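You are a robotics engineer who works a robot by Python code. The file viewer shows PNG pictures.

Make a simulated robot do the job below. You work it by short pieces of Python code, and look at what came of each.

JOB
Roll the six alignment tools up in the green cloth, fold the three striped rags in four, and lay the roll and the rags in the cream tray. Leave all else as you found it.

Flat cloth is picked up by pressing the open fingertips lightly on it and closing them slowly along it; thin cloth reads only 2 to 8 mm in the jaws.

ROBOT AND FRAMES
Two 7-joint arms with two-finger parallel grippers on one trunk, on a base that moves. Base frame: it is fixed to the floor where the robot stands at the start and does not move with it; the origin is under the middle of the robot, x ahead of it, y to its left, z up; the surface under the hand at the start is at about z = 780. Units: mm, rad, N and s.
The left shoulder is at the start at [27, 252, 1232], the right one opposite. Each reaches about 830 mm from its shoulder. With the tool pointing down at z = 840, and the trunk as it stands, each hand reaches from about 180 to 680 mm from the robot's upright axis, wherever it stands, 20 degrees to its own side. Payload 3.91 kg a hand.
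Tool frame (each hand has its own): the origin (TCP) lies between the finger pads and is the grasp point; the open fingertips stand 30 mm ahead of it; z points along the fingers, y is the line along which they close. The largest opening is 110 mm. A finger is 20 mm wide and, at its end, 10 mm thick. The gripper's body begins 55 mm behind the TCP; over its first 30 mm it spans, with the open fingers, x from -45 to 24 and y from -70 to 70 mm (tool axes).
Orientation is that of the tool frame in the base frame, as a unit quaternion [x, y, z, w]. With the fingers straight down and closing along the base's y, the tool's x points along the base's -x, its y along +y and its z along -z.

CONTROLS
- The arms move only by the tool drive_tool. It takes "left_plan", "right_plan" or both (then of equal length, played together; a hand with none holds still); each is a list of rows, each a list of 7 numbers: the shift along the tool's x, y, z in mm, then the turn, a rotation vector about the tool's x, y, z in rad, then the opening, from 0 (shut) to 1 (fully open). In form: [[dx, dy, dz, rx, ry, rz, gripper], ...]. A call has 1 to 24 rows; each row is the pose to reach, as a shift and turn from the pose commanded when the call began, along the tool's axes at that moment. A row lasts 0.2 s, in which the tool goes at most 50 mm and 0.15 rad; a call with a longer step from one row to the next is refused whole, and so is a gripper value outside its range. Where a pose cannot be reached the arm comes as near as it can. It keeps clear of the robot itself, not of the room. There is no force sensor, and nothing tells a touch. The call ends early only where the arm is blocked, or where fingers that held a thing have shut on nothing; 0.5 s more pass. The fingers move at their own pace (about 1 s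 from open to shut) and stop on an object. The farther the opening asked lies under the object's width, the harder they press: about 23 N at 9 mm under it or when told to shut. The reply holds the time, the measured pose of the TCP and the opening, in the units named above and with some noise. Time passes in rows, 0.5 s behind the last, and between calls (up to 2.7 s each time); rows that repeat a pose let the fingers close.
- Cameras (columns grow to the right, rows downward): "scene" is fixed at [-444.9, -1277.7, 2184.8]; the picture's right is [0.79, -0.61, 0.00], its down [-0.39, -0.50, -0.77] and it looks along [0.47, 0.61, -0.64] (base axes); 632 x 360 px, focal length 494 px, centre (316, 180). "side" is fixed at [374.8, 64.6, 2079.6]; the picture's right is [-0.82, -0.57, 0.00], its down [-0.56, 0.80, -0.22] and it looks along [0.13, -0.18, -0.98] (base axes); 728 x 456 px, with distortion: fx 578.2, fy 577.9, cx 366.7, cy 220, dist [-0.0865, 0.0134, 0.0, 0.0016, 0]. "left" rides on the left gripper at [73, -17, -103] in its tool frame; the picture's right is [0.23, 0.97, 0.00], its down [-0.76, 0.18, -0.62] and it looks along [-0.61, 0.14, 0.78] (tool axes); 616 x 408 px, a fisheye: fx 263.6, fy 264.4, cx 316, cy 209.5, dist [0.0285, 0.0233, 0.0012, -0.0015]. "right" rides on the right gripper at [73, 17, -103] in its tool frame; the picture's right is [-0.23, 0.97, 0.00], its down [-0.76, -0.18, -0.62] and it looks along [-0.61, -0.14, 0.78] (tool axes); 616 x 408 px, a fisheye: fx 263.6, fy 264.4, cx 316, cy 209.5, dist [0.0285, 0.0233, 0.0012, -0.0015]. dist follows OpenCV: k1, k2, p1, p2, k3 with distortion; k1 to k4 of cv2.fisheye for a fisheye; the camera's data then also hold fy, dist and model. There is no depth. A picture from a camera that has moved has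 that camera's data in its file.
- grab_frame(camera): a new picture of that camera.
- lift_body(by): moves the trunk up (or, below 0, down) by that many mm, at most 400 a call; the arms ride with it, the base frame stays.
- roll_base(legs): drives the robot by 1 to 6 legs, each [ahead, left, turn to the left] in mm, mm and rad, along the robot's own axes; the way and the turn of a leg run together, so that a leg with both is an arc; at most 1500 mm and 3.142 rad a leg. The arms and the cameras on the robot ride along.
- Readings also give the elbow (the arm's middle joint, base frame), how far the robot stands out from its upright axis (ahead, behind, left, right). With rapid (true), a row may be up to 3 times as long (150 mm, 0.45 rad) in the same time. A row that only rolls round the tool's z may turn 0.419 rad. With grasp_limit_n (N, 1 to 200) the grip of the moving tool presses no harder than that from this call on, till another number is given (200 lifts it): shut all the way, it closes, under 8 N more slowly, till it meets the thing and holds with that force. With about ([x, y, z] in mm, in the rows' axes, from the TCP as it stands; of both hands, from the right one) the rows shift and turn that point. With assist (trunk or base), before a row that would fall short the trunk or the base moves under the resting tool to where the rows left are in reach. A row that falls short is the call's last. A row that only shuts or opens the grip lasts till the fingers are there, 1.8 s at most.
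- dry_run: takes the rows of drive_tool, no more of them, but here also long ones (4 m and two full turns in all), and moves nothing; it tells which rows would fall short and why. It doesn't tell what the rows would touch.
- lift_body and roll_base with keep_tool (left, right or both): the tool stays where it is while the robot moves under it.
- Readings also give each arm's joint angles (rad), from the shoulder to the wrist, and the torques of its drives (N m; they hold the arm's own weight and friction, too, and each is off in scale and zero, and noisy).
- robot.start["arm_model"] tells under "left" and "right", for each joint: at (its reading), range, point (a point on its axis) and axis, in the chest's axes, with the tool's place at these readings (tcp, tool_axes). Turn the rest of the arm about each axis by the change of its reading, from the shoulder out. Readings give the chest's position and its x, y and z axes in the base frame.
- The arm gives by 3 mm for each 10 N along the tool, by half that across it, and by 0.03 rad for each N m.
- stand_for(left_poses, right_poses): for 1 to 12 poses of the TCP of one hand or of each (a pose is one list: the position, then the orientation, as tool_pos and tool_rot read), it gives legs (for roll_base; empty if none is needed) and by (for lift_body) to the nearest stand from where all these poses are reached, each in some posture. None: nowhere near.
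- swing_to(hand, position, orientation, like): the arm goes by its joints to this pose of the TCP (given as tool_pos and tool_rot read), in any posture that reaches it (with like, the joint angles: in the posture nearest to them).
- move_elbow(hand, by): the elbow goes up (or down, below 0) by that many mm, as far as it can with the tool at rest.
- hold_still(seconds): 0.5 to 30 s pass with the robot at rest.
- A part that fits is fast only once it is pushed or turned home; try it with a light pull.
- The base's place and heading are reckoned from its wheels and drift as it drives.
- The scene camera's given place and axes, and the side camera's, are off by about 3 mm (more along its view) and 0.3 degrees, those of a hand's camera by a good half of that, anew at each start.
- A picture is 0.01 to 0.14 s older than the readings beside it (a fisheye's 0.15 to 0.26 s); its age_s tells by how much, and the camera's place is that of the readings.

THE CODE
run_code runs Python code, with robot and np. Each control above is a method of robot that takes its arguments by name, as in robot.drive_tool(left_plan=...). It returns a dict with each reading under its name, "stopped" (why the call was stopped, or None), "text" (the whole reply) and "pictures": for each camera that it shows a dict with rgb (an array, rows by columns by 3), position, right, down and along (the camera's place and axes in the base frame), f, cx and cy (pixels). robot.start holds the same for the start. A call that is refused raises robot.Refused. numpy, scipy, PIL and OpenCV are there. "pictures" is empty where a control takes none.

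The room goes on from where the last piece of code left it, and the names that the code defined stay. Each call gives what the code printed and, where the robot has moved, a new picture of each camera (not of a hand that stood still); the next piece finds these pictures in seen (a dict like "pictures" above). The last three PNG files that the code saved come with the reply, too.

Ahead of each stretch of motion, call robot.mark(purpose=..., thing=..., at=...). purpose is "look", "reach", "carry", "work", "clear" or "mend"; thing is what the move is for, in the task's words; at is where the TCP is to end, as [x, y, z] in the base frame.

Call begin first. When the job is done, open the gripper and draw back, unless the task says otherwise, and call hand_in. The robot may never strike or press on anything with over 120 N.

Request:
begin()

```text
The code runs in /workdir/runs/start0.
time_s: 0.0
left_tool_pos: [297.1, -34.5, 1345.1]
left_tool_rot: [0.0, 1.0, 0.003, -0.004]
left_opening: 110.0
left_joint angles: [2.573, 0.124, -1.466, 1.559, -0.806, 1.745, -1.595]
left_joint torques: [12.35, 4.34, 5.36, -4.64, -0.05, -0.08, 0.07]
left_elbow: [267.8, 262.9, 1463.1]
right_tool_pos: [260.3, -340.0, 1335.8]
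right_tool_rot: [0.0, 1.0, 0.0, -0.003]
right_opening: 110.0
right_joint angles: [0.407, 2.199, 0.504, 2.042, -0.686, 1.78, -2.454]
right_joint torques: [5.37, 14.14, 4.76, -5.47, -0.09, 0.08, -0.01]
right_elbow: [19.9, -513.0, 1440.9]
trunk travel left (down, up): [-485.0, 29.0]
robot x, y, heading: [0.2, -0.2, -0.002]
stands out: [360.0, 280.0, 320.0, 600.0]
chest position: [7.8, -0.1, 1236.7]
chest axes: [[0.9697, 0.0, -0.2445], [0.0, 1.0, 0.0], [0.2445, 0.0, 0.9697]]
at 0 s; pictures: scene, right, left, side
```

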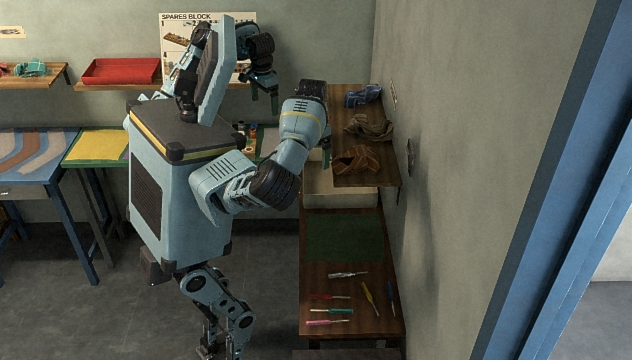

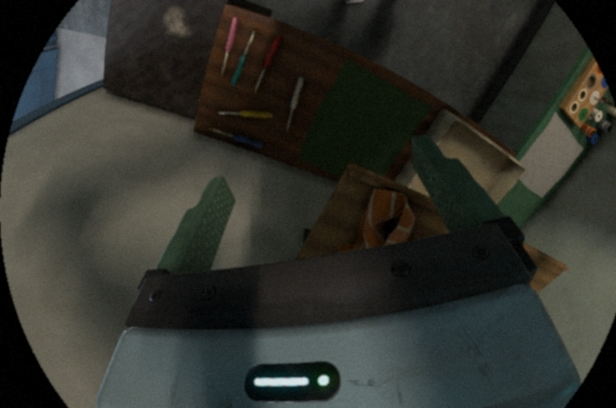

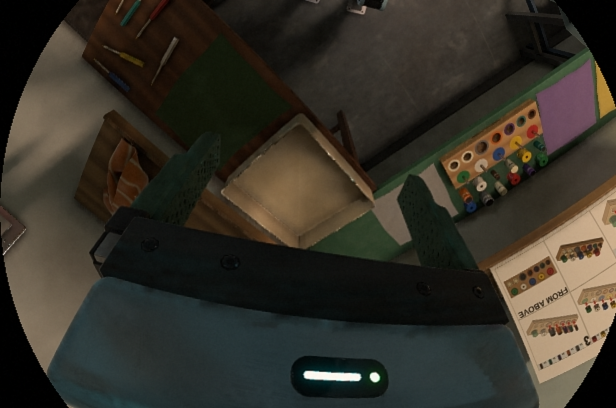

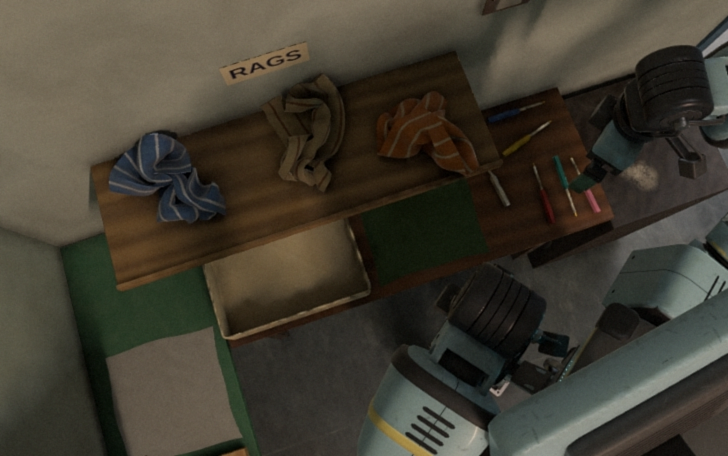

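```python
import numpy as np, cv2, os
from PIL import Image
print(os.getcwd())
print(robot.start.keys())
for k,v in robot.start['pictures'].items():
    print(k,{a:(b if a!='rgb' else b.shape) for a,b in v.items()})
print(robot.start['arm_model'])
print(robot.start['text'])
def up(pic,name,box=None,s=3,gain=1.0,gamma=1.0):
    im=pic['rgb'] if isinstance(pic,dict) else pic
    if box: im=im[box[1]:box[3],box[0]:box[2]]
    im=cv2.resize(im,None,fx=s,fy=s,interpolation=cv2.INTER_CUBIC)
    im=(np.clip(im/255.*gain,0,1)**gamma*255).astype(np.uint8)
    Image.fromarray(im).save(name)
P0=robot.start['pictures']
up(P0['side'],'side.png',s=2,gain=1.5,gamma=0.8)
up(P0['scene'],'scene.png',box=(200,40,480,360),s=4,gain=1.3,gamma=0.8)
up(P0['right'],'right.png',s=2.5,gain=1.5,gamma=0.8)
print([m for m in dir(robot) if not m.startswith('_')])
```

```text
/workdir/runs/start0
dict_keys(['stopped', 'text', 'time_s', 'left_tool_pos', 'left_tool_rot', 'left_opening', 'left_joint angles', 'left_joint torques', 'left_elbow', 'right_tool_pos', 'right_tool_rot', 'right_opening', 'right_joint angles', 'right_joint torques', 'right_elbow', 'trunk travel left (down, up)', 'robot x, y, heading', 'stands out', 'chest position', 'chest axes', 'pictures', 'arm_model'])
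scene {'position': array([ -444.9, -1277.7,  2184.8]), 'right': array([ 0.7926, -0.6098,  0.    ]), 'down': array([-0.3876, -0.5038, -0.772 ]), 'along': array([ 0.4707,  0.6118, -0.6357]), 'f': 494.5, 'cx': 316.0, 'cy': 180.0, 'age_s': 0.109, 'rgb': (360, 632, 3)}
right {'position': array([ 188.5, -323. , 1438.1]), 'right': array([ 0.2295,  0.9733, -0.0026]), 'down': array([ 0.7648, -0.1787,  0.6189]), 'along': array([ 0.602 , -0.1441, -0.7854]), 'f': 263.6, 'cx': 316.0, 'cy': 209.5, 'fy': 264.4, 'dist': array([ 0.0285,  0.0233,  0.0012, -0.0015]), 'model': 'fisheye', 'age_s': 0.201, 'rgb': (408, 616, 3)}
left {'position': array([ 225.8,  -52.5, 1449.2]), 'right': array([-0.2263,  0.9741,  0.0048]), 'down': array([0.7653, 0.1747, 0.6195]), 'along': array([ 0.6026,  0.1438, -0.785 ]), 'f': 263.6, 'cx': 316.0, 'cy': 209.5, 'fy': 264.4, 'dist': array([ 0.0285,  0.0233,  0.0012, -0.0015]), 'model': 'fisheye', 'age_s': 0.211, 'rgb': (408, 616, 3)}
side {'position': array([ 374.8,   64.6, 2079.6]), 'right': array([-0.8186, -0.5743,  0.    ]), 'down': array([-0.56  ,  0.7983, -0.2216]), 'along': array([ 0.1273, -0.1814, -0.9751]), 'f': 578.2, 'cx': 366.7, 'cy': 220.0, 'fy': 577.9, 'dist': array([-0.0865,  0.0134,  0.    ,  0.0016,  0.    ]), 'model': 'radial', 'age_s': 0.102, 'rgb': (456, 728, 3)}
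{'left': {'at': [2.57262, 0.12374, -1.46625, 1.55875, -0.80617, 1.74463, -1.59593], 'range': [[-1.15192, 2.96706], [-0.40143, 2.56563], [-2.56563, 2.56563], [0.03491, 2.51327], [-2.86234, 2.86234], [-2.00713, 2.00713], [-3.00197, 3.00197]], 'point': [[20.0, 182.0, 0.0], [20.0, 252.0, 0.0], [73.4, 264.3, 83.5], [197.3, 263.5, 283.0], [211.8, 170.7, 324.7], [208.6, -35.2, 360.2], [221.7, -34.9, 306.7]], 'axis': [[0.0, -1.0, 0.0], [-0.8424, 0.0, 0.5388], [-0.5347, -0.1234, -0.836], [0.8448, -0.1035, -0.525], [0.0153, 0.9854, -0.1697], [0.9708, 0.026, 0.2385], [-0.2384, -0.0046, 0.9711]], 'slides': [False, False, False, False, False, False, False], 'tcp': [253.9, -34.3, 175.6], 'tool_axes': [[-0.9712, -0.0008, -0.2385], [-0.0018, 1.0, 0.0042], [0.2384, 0.0046, -0.9711]]}, 'right': {'at': [0.40596, 2.19824, 0.50405, 2.04273, -0.68644, 1.78093, -2.45376], 'range': [[-1.15192, 2.96706], [-0.40143, 2.56563], [-2.56563, 2.56563], [0.03491, 2.51327], [-2.86234, 2.86234], [-2.00713, 2.00713], [-3.00197, 3.00197]], 'point': [[20.0, -182.0, 0.0], [20.0, -252.0, 0.0], [-3.1, -332.8, 53.9], [-37.7, -512.9, 200.7], [32.3, -469.7, 262.3], [175.3, -340.0, 342.3], [188.4, -340.0, 288.9]], 'axis': [[0.0, -1.0, 0.0], [-0.9187, 0.0, -0.3949], [-0.2319, -0.8095, 0.5394], [-0.7236, 0.5141, 0.4605], [0.6844, 0.6205, 0.3828], [-0.6162, 0.773, -0.1513], [0.2384, -0.0001, -0.9712]], 'slides': [False, False, False, False, False, False, False], 'tcp': [220.6, -340.1, 157.7], 'tool_axes': [[-0.9712, 0.0006, -0.2384], [0.0006, 1.0, 0.0], [0.2384, -0.0001, -0.9712]]}}
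time_s: 0.0
left_tool_pos: [297.1, -34.5, 1345.1]
left_tool_rot: [0.0, 1.0, 0.003, -0.004]
left_opening: 110.0
left_joint angles: [2.573, 0.124, -1.466, 1.559, -0.806, 1.745, -1.595]
left_joint torques: [12.35, 4.34, 5.36, -4.64, -0.05, -0.08, 0.07]
left_elbow: [267.8, 262.9, 1463.1]
right_tool_pos: [260.3, -340.0, 1335.8]
right_tool_rot: [0.0, 1.0, 0.0, -0.003]
right_opening: 110.0
right_joint angles: [0.407, 2.199, 0.504, 2.042, -0.686, 1.78, -2.454]
right_joint torques: [5.37, 14.14, 4.76, -5.47, -0.09, 0.08, -0.01]
right_elbow: [19.9, -513.0, 1440.9]
trunk travel left (down, up): [-485.0, 29.0]
robot x, y, heading: [0.2, -0.2, -0.002]
stands out: [360.0, 280.0, 320.0, 600.0]
chest position: [7.8, -0.1, 1236.7]
chest axes: [[0.9697, 0.0, -0.2445], [0.0, 1.0, 0.0], [0.2445, 0.0, 0.9697]]
['Refused', 'start']
at 0 s; pictures: side.png, scene.png, right.png
```

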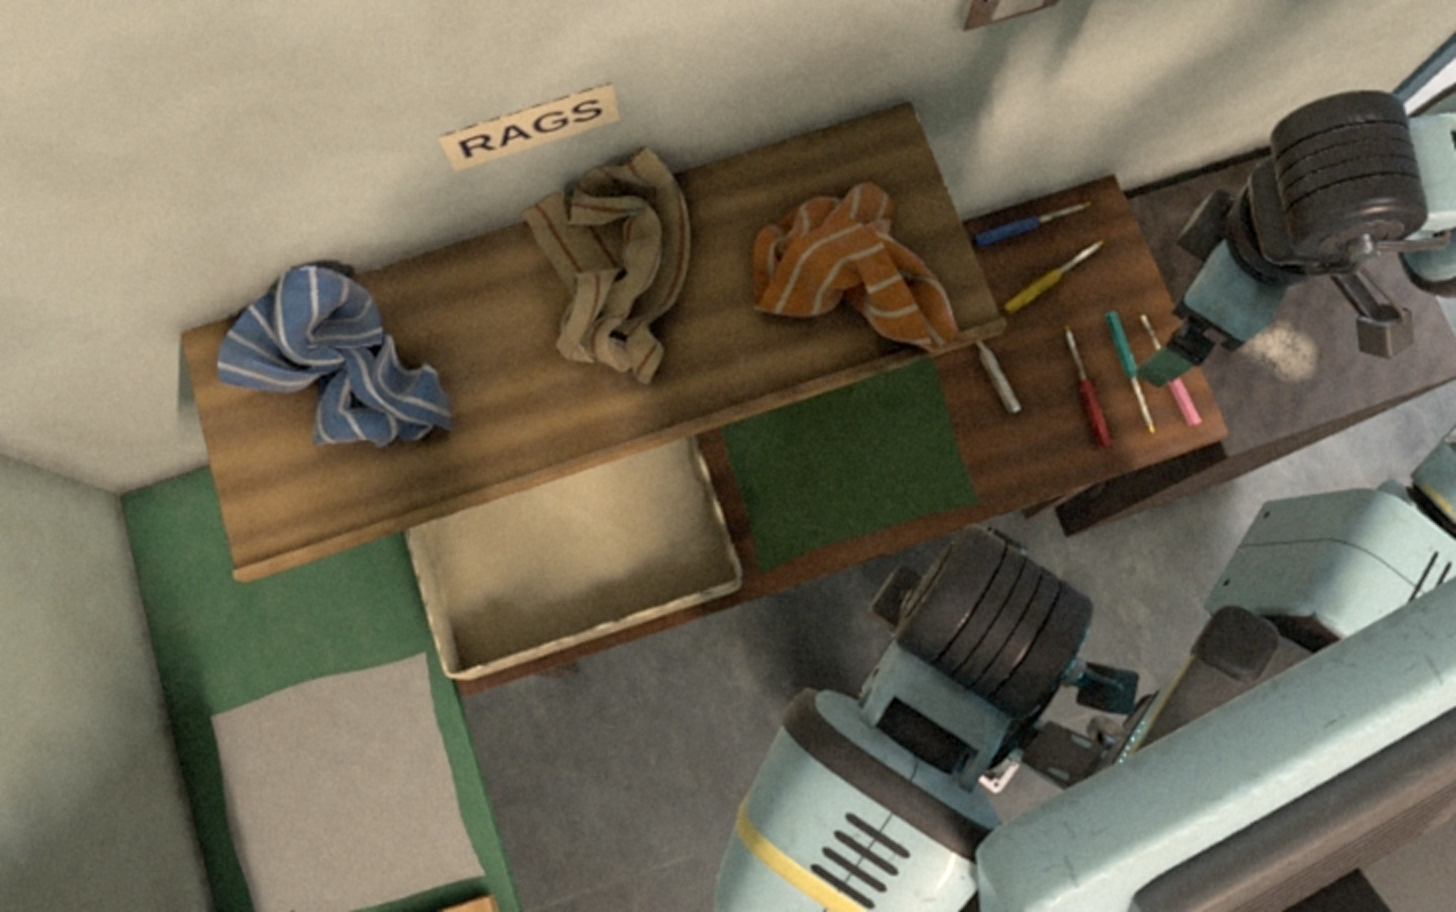

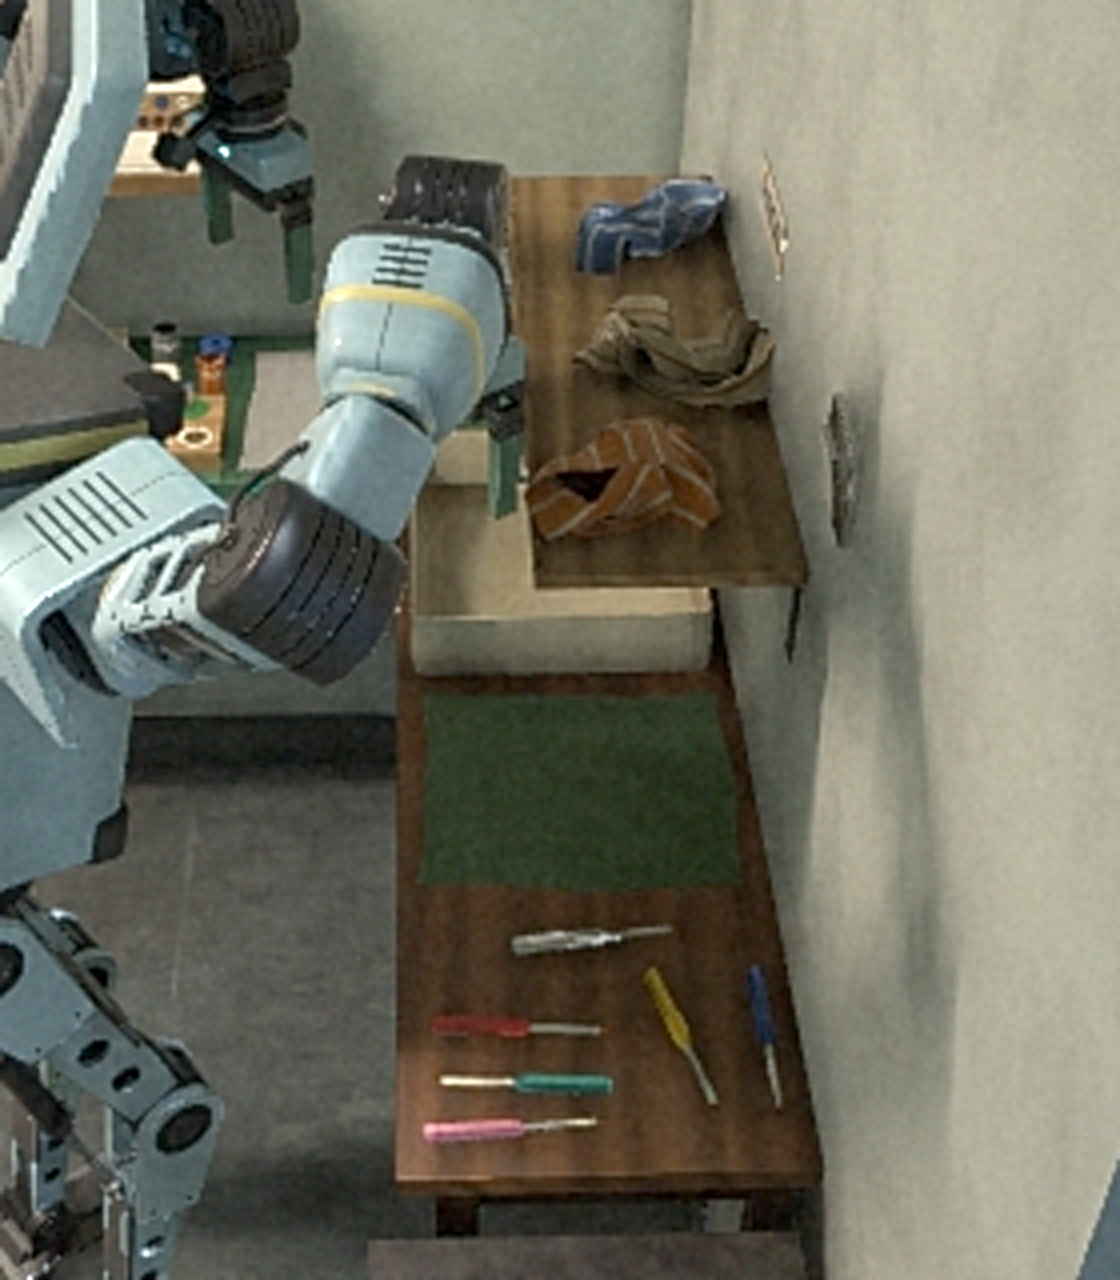

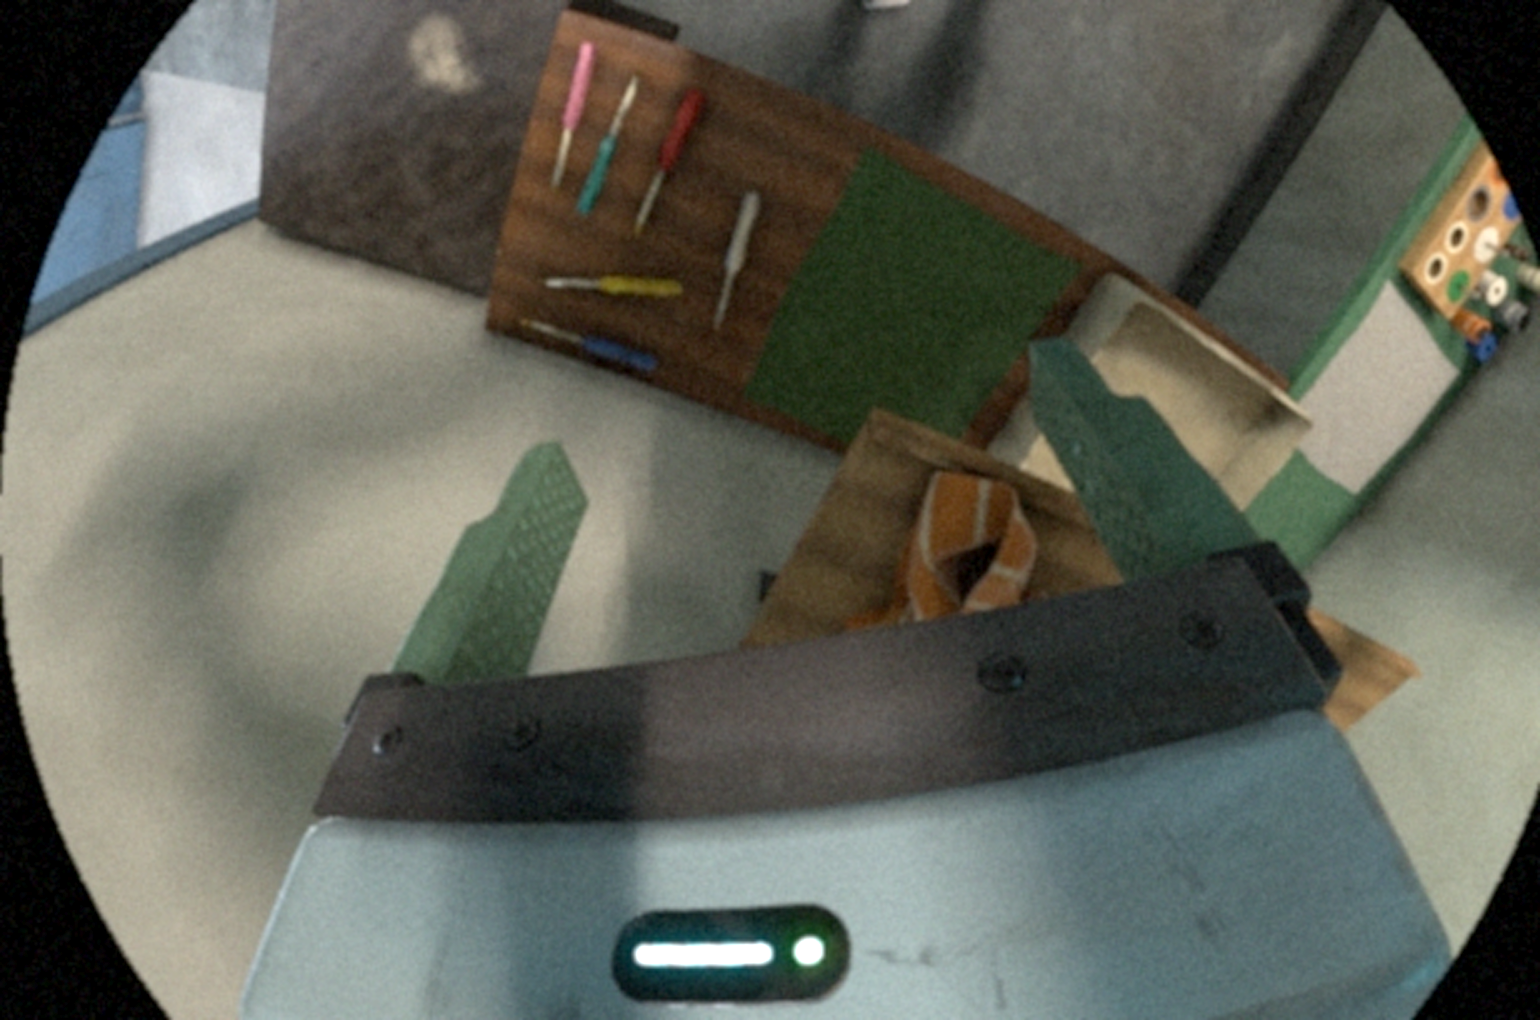

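```python
from scipy.spatial.transform import Rotation as Rot
from scipy.optimize import least_squares
def camR(p): 
    R=np.array([p['right'],p['down'],p['along']],float)
    U,_,Vt=np.linalg.svd(R); return U@Vt
def project(p,X):
    X=np.atleast_2d(np.array(X,float)); c=(X-p['position'])@camR(p).T
    fx=p['f']; fy=p.get('fy',fx); m=p.get('model')
    if m=='fisheye':
        r=np.hypot(c[:,0],c[:,1]); th=np.arctan2(r,c[:,2]); k=p['dist']
        td=th*(1+k[0]*th**2+k[1]*th**4+k[2]*th**6+k[3]*th**8)
        s=td/np.maximum(r,1e-9); x=c[:,0]*s; y=c[:,1]*s
    else:
        x=c[:,0]/c[:,2]; y=c[:,1]/c[:,2]
        if m=='radial':
            k1,k2,p1,p2,k3=p['dist']; r2=x*x+y*y; d=1+k1*r2+k2*r2**2+k3*r2**3
            x,y=x*d+2*p1*x*y+p2*(r2+2*x*x), y*d+p1*(r2+2*y*y)+2*p2*x*y
    return np.c_[x*fx+p['cx'],y*fy+p['cy']]
def ray(p,uv):
    u,v=uv; fx=p['f']; fy=p.get('fy',fx); m=p.get('model')
    x=(u-p['cx'])/fx; y=(v-p['cy'])/fy
    if m=='fisheye':
        td=np.hypot(x,y); th=td; k=p['dist']
        for _ in range(30): th=td/(1+k[0]*th**2+k[1]*th**4+k[2]*th**6+k[3]*th**8)*0.5+th*0.5
        d=np.array([x/max(td,1e-9)*np.sin(th),y/max(td,1e-9)*np.sin(th),np.cos(th)])
    elif m=='radial':
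        q=cv2.undistortPoints(np.array([[[u,v]]],float),np.array([[fx,0,p['cx']],[0,fy,p['cy']],[0,0,1]]),np.array(p['dist']))[0,0]
        d=np.array([q[0],q[1],1])
    else: d=np.array([x,y,1.])
    d=camR(p).T@d; return d/np.linalg.norm(d)
def onz(p,uv,z):
    d=ray(p,uv); return p['position']+d*(z-p['position'][2])/d[2]
def tri(*obs):
    A=np.zeros((3,3));b=np.zeros(3)
    for p,uv in obs:
        d=ray(p,uv);M=np.eye(3)-np.outer(d,d);A+=M;b+=M@p['position']
    X=np.linalg.solve(A,b)
    return X.round(1),[np.round(project(p,X)[0]-uv,1).tolist() for p,uv in obs]
def grab(cam,n=1):
    ps=[robot.grab_frame(camera=cam)['pictures'][cam] for _ in range(n)]
    p=dict(ps[-1]); p['rgb']=np.mean([q['rgb'].astype(float) for q in ps],0).astype(np.uint8); return p
sd=P0['side'];sc=P0['scene'];rt=P0['right'];lf=P0['left']
S=lambda u,v:(sd,((u+.5)/2-.5,(v+.5)/2-.5))
C=lambda u,v:(sc,(200+(u+.5)/4-.5,40+(v+.5)/4-.5))
Rr=lambda u,v:(rt,((u+.5)/2.5-.5,(v+.5)/2.5-.5))
print('table near front',tri(S(1226,438),C(396,1182),Rr(562,12)))
print('table near back',tri(S(1115,176),C(822,1182),Rr(486,328)))
print('cloth front right',tri(S(977,502),C(418,884),Rr(868,148)))
print('cloth front left',tri(S(760,572),C(420,694),Rr(1082,264)))
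print('cloth back right',tri(C(742,886),Rr(744,396)))
print('shelf front right',tri(S(1003,322),C(534,580),Rr(874,408)))
print('shelf back right',tri(S(910,102),C(806,578)))
print('shelf back left',tri(S(183,332),C(712,178)))
print('tray front right top',tri(S(742,588),C(412,618),Rr(1112,272)))
print('tray front left top',tri(S(450,680),Rr(1312,424)))
print('pink end',tri(S(1195,424),C(424,1133),Rr(587,43)))
print('blue end',tri(S(976,241),C(755,966),Rr(657,363)))
```

```text
table near front (array([  70.9, -513.1,  773.1]), [[1.0, 0.6], [-0.3, 0.1], [0.3, 1.5]])
table near back (array([ 350.3, -722.9,  767. ]), [[-0.4, 2.0], [0.3, 0.0], [-1.1, 1.1]])
cloth front right (array([ 272.6, -273.4,  781.1]), [[0.3, 2.2], [0.2, -0.3], [-1.5, 1.2]])
cloth front left (array([428.4, -66.8, 778.6]), [[1.0, 2.4], [0.2, -0.0], [-0.8, 1.7]])
cloth back right (array([ 511.1, -455.2,  772.3]), [[-0.7, 0.5], [-0.0, 1.1]])
shelf front right (array([ 362.4, -323.1, 1135.6]), [[1.0, 4.9], [0.4, 0.2], [-2.4, 5.2]])
shelf back right (array([ 545.2, -457.3, 1136.2]), [[0.7, 1.7], [0.9, -0.4]])
shelf back left (array([ 945.7,   87. , 1138.1]), [[0.5, 0.8], [0.3, -0.2]])
tray front right top (array([430.5, -43.9, 846.8]), [[3.8, -0.8], [-1.0, 3.5], [5.8, 6.4]])
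tray front left top (array([628.8, 218.8, 856.7]), [[0.2, 0.7], [-0.3, 0.4]])
pink end (array([ 111. , -497.7,  787.6]), [[1.2, 1.9], [-0.3, 0.0], [-0.4, 2.5]])
blue end (array([ 444.8, -538.6,  787.1]), [[-0.4, 2.1], [-0.8, 0.5], [-1.3, 2.6]])
at 0 s; pictures: none, as the robot has not moved
```

```python
import time
t=time.time()
A={c:grab(c,4) for c in ['side','scene','right','left']}
print('grab s',time.time()-t)
TH=-0.640
def setTH(th):
    global TH,RT
    TH=th; RT=Rot.from_euler('z',TH).as_matrix()
setTH(TH)
def B(p): return (RT@np.array(p,float).T).T      # table frame -> base frame
def T(p): return (RT.T@np.array(p,float).T).T    # base -> table frame (u to the wall, v to the left)
def ortho(p,z,u0,u1,v0,v1,s=2,gain=1.5,gamma=0.8,grid=50,name=None):
    us=np.arange(u1,u0,-1/s); vs=np.arange(v1,v0,-1/s)
    V,U=np.meshgrid(vs,us)
    X=B(np.c_[U.ravel(),V.ravel(),np.full(U.size,z)])
    q=project(p,X).astype(np.float32).reshape(U.shape+(2,))
    im=cv2.remap(p['rgb'],q[...,0],q[...,1],cv2.INTER_CUBIC)
    im=(np.clip(im/255.*gain,0,1)**gamma*255).astype(np.uint8).copy()
    if grid:
        for u in range(int(np.ceil(u0/grid)*grid),int(u1)+1,grid):
            y=int((u1-u)*s); cv2.putText(im,str(u),(0,y-2),0,0.45,(255,255,0),1)
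            for v in range(int(np.ceil(v0/grid)*grid),int(v1)+1,grid):
                x=int((v1-v)*s); cv2.drawMarker(im,(x,y),(0,255,255),cv2.MARKER_CROSS,7,1)
        for v in range(int(np.ceil(v0/grid)*grid),int(v1)+1,grid):
            x=int((v1-v)*s); cv2.putText(im,str(v),(x+2,12),0,0.45,(255,255,0),1)
    if name: Image.fromarray(im).save(name)
    return im
ortho(A['side'],780,330,760,-420,300,name='a.png')
ortho(A['scene'],780,330,760,-420,300,name='b.png',gain=1.3)
ortho(A['right'],780,330,760,-420,300,name='c.png',gain=1.8);
```

```text
grab s 6.83504843711853
at 0 s; pictures: a.png, b.png, c.png
```

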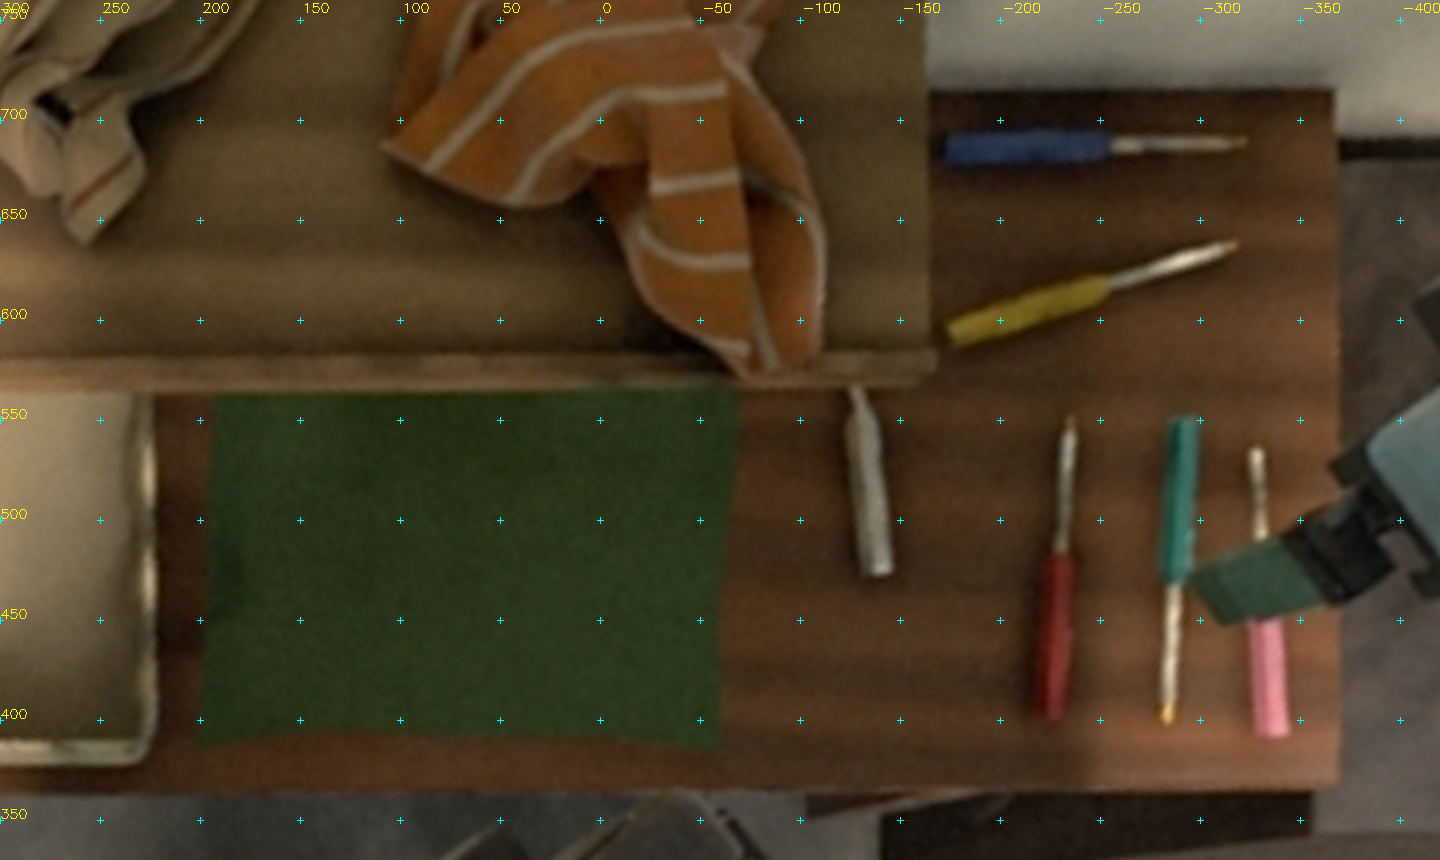

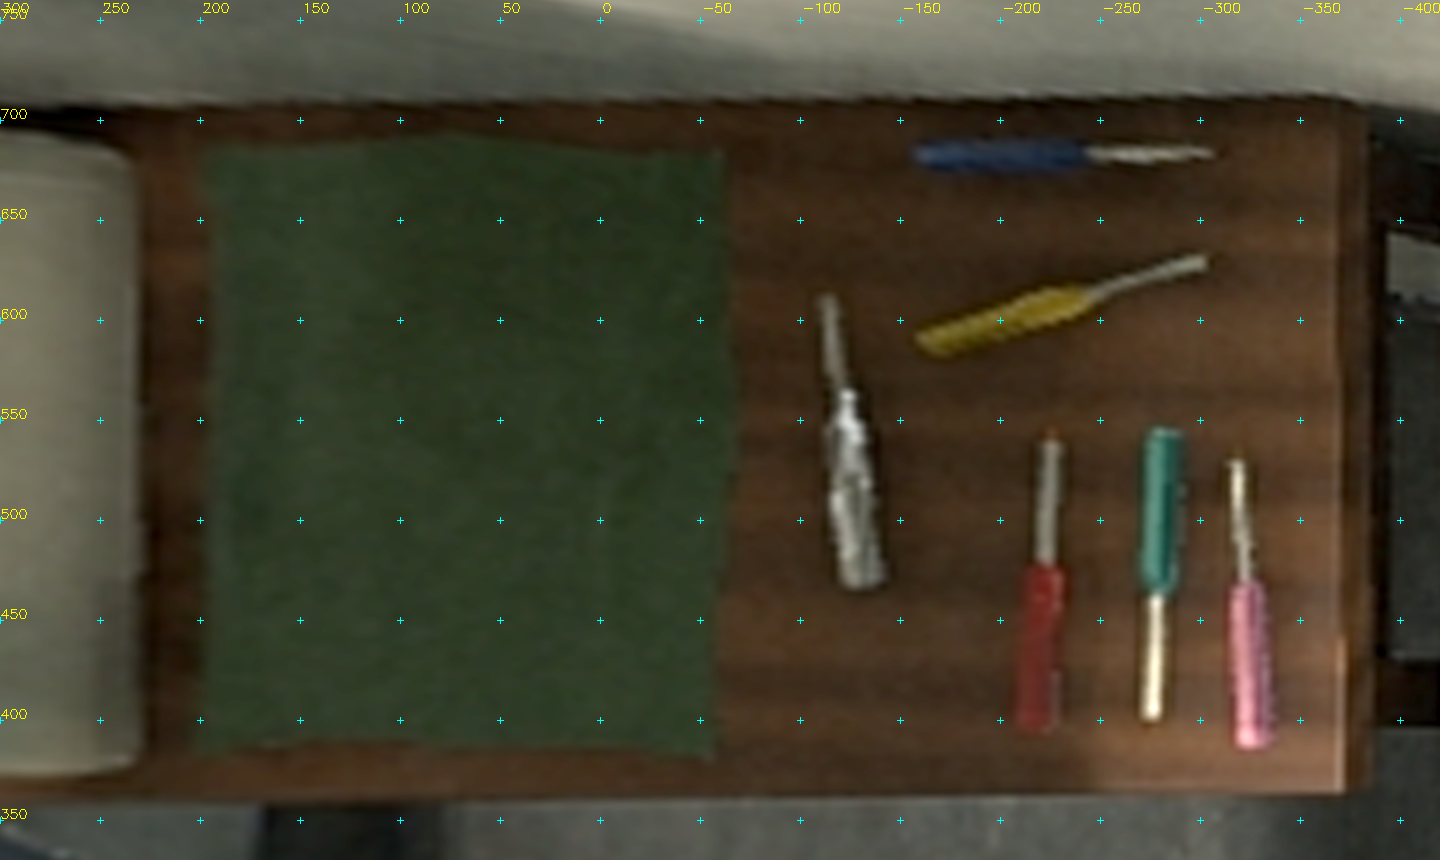

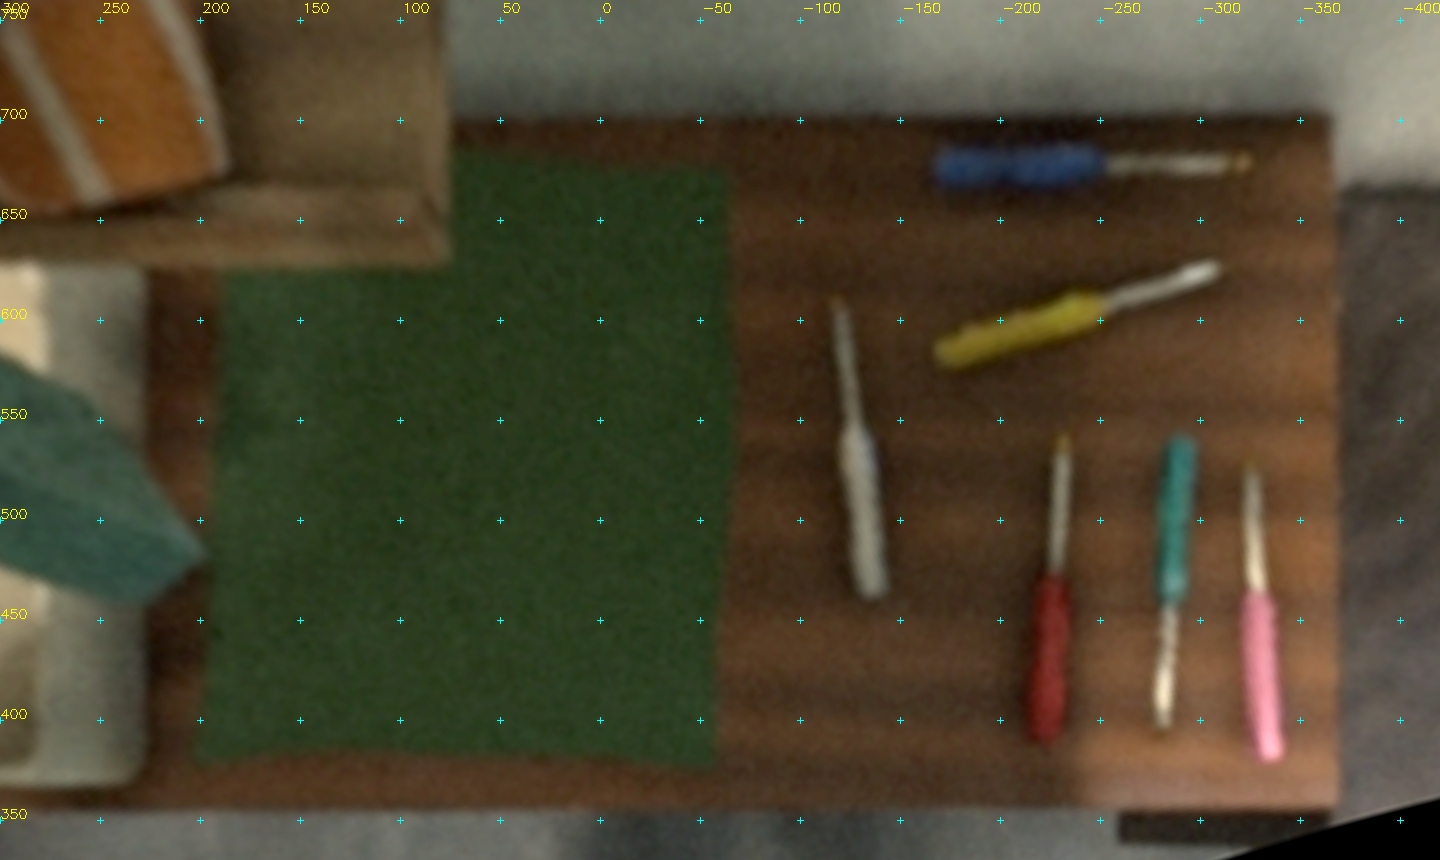

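```python
up(A['scene'],'a.png',box=(330,60,440,200),s=9,gain=1.3,gamma=0.8)
up(A['side'],'b.png',box=(80,0,560,300),s=3,gain=1.6,gamma=0.8)
up(A['left'],'c.png',s=2.5,gain=1.6,gamma=0.8)
```

```text
at 0 s; pictures: a.png, b.png, c.png
```

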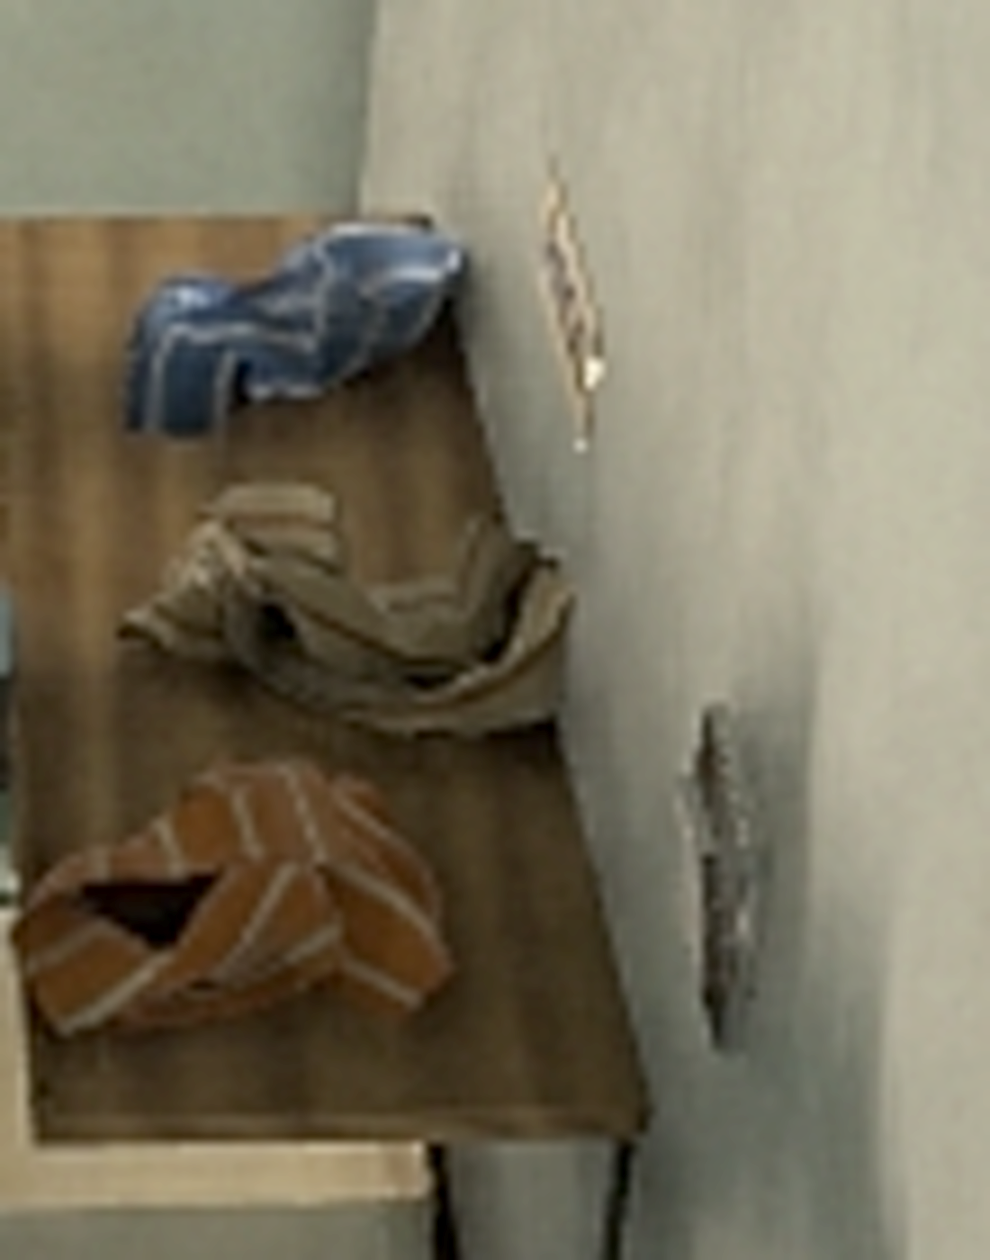

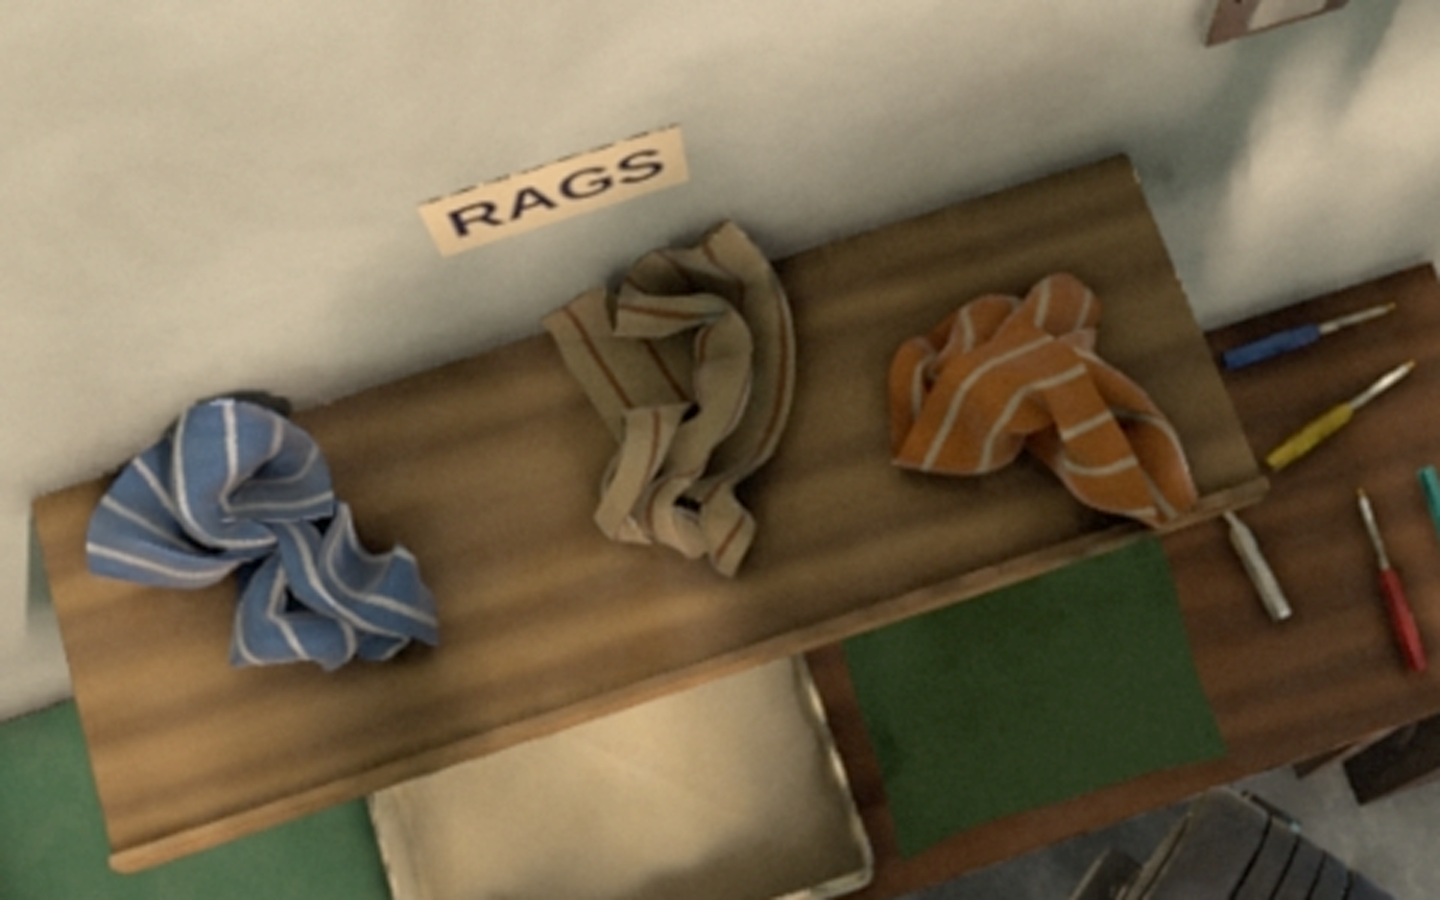

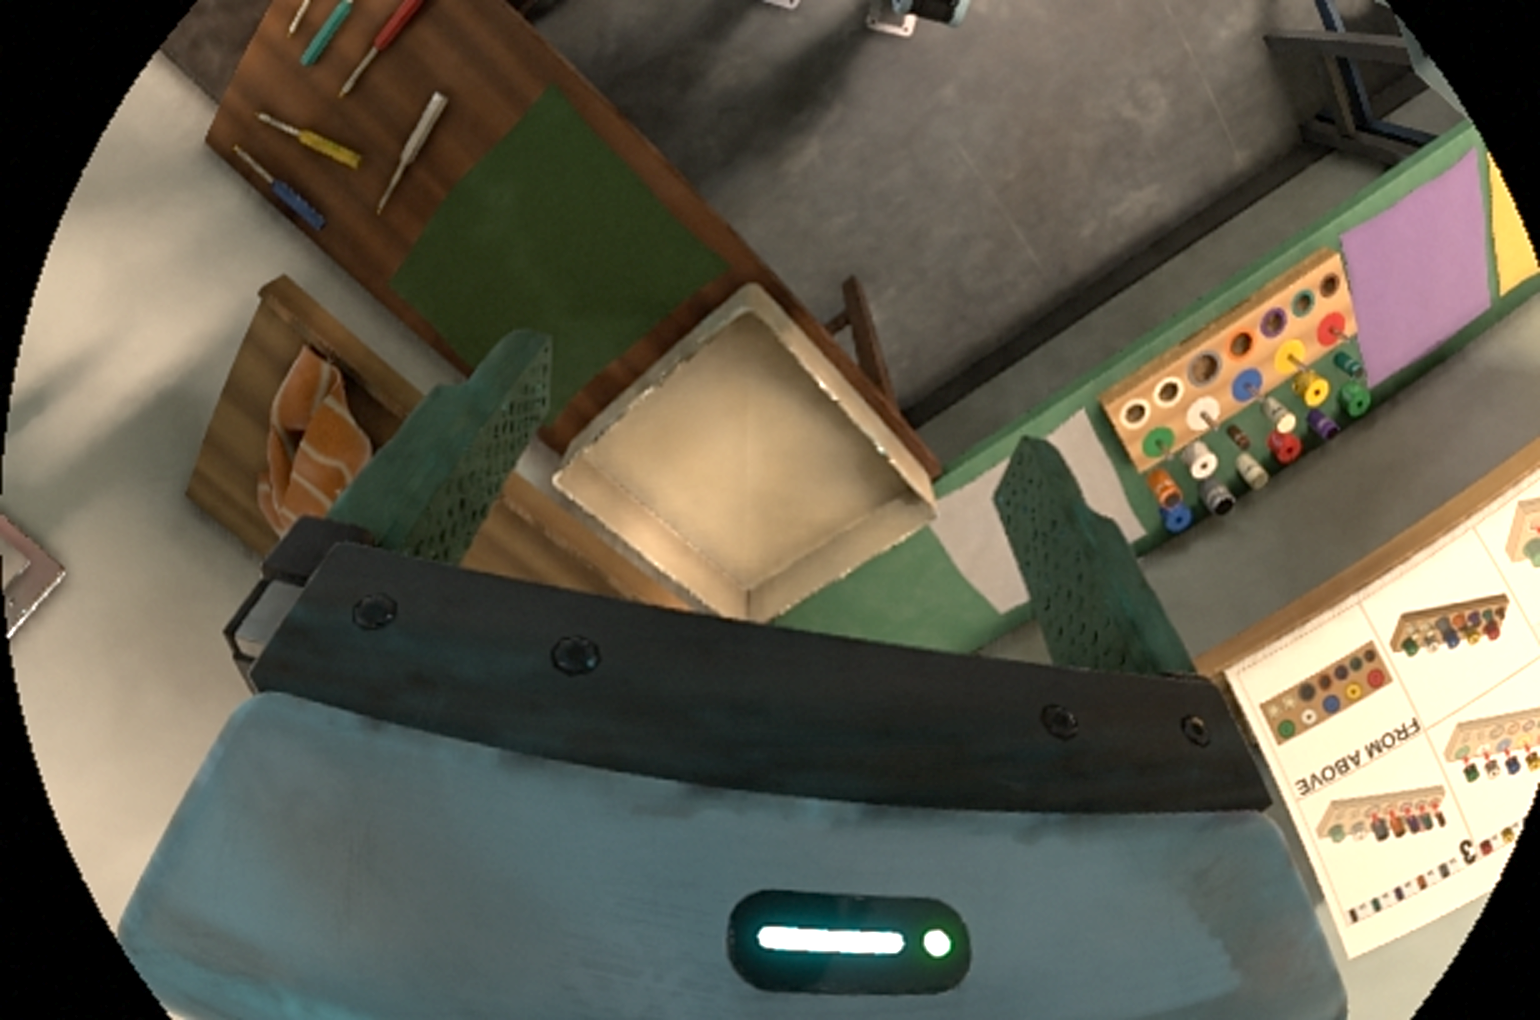

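```python
def px(p,box,s): return lambda u,v:(p,(box[0]+(u+.5)/s-.5,box[1]+(v+.5)/s-.5))
S=px(A['side'],(80,0),3); C=px(A['scene'],(330,60),9); L=px(A['left'],(0,0),2.5)
def trT(*o):
    X,r=tri(*o); return T(X).round(1),r
print('label right bottom',trT(S(689,180),C(582,450)))
print('label right top',trT(S(680,124),C(603,365)))
print('label left top',trT(S(417,206),C(553,160)))
print('frame low left',trT(S(1206,46),C(688,780)))
print('shelf back right',trT(S(1128,155),C(650,1110),L(187,496)))
print('shelf front right',trT(S(1266,482),C(35,1110),L(272,280)))
print('shelf back left',trT(S(33,498),C(428,218)))
print('tray FR top',trT(S(872,882),L(752,284)))
S2=px(A['side'],(0,0),2)
print('tray FL top',trT(S2(450,680),L(935,500)))
print('tray BR top',T(onz(*L(553,482),856)),'BL',T(onz(*L(742,625),856)))
print('cloth corners L',[T(onz(*L(*q),780)).round() for q in [(553,84),(733,268),(390,285)]])
print('blue butt',trT(S(1226,362),L(325,226),Rr(657,363)))
print('blue tip',trT(S(1393,306),L(236,147)))
print('table BR',trT(S(1433,264),L(206,141),Rr(486,328)))
print('green table corner',T(onz(*S2(121,493),780)),T(onz(*S2(520,912),780)),T(onz(*S2(458,695),780)))

AM=robot.start['arm_model']
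def rotm(a,t):
    a=np.array(a,float);a/=np.linalg.norm(a);return Rot.from_rotvec(a*t).as_matrix()
def fk(h,q,chest):
    m=AM[h];R=np.eye(3);t=np.zeros(3);pts=[];axs=[]
    for i in range(7):
        p=R@np.array(m['point'][i])+t;a=R@np.array(m['axis'][i]);pts.append(p);axs.append(a)
        Ri=rotm(a,q[i]-m['at'][i]);R=Ri@R;t=Ri@(t-p)+p
    tcp=R@np.array(m['tcp'])+t;Rt=R@np.array(m['tool_axes']).T
    cp,cR=chest
    return cR@tcp+cp,cR@Rt,np.array(pts)@cR.T+cp,np.array(axs)@cR.T
def chest_of(r): return np.array(r['chest position']),np.array(r['chest axes']).T
for h in ['left','right']:
    p,R,pts,_=fk(h,robot.start[h+'_joint angles'],chest_of(robot.start));print(p,Rot.from_matrix(R).as_quat(),pts[3])
```

```text
label right bottom (array([ 709.5,  221.8, 1261. ]), [[0.3, 0.8], [0.3, -0.2]])
label right top (array([ 715.3,  219.6, 1302. ]), [[1.0, 2.4], [1.0, -0.5]])
label left top (array([ 709.3,  355.2, 1317.1]), [[0.1, 0.2], [0.1, -0.0]])
frame low left (array([ 695.4,  -51.5, 1291.1]), [[-2.0, -5.7], [-2.8, 1.3]])
shelf back right (array([ 709.8,  -40.2, 1136.7]), [[-0.6, 1.5], [0.1, 0.5], [-1.2, 1.2]])
shelf front right (array([ 485.2,  -41.6, 1140. ]), [[0.2, 4.0], [0.5, 0.7], [-2.8, 3.3]])
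shelf back left (array([ 705. ,  634.4, 1140.4]), [[0.7, 1.3], [0.5, -0.3]])
tray FR top (array([377.9, 229.2, 780.2]), [[-0.1, 0.5], [-0.4, 0.1]])
tray FL top (array([377.8, 560.9, 814.9]), [[-0.0, 0.6], [-0.4, 0.1]])
tray BR top [678.20265853 230.36247754 856.        ] BL [670.08248378 538.37571781 856.        ]
cloth corners L [array([379., -56., 780.]), array([380., 204., 780.]), array([674., -61., 780.])]
blue butt (array([ 680.4, -169.7,  774.6]), [[-1.1, 2.9], [-0.5, 0.5], [-1.8, 0.9]])
blue tip (array([ 698. , -335.5,  750.4]), [[0.2, -0.0], [0.1, 0.1]])
table BR (array([ 717.9, -375.8,  755.8]), [[-0.9, 1.7], [0.0, 0.2], [-1.4, 0.7]])
green table corner [707.97246493 885.12780157 780.        ] [121.95562833 563.96117804 780.        ] [363.71958822 564.27478495 780.        ]
[ 296.8162571   -34.26942144 1345.06413836] [-7.49992085e-04  9.99992473e-01  2.36954091e-03 -2.97927685e-03] [ 268.22012681  263.48759742 1462.98015577]
[ 260.35895147 -340.04606229 1336.14767633] [ 4.33545362e-04  9.99997389e-01  2.43458360e-04 -2.23025193e-03] [  20.06568692 -512.84324267 1440.7239421 ]
at 0 s; pictures: none, as the robot has not moved
```

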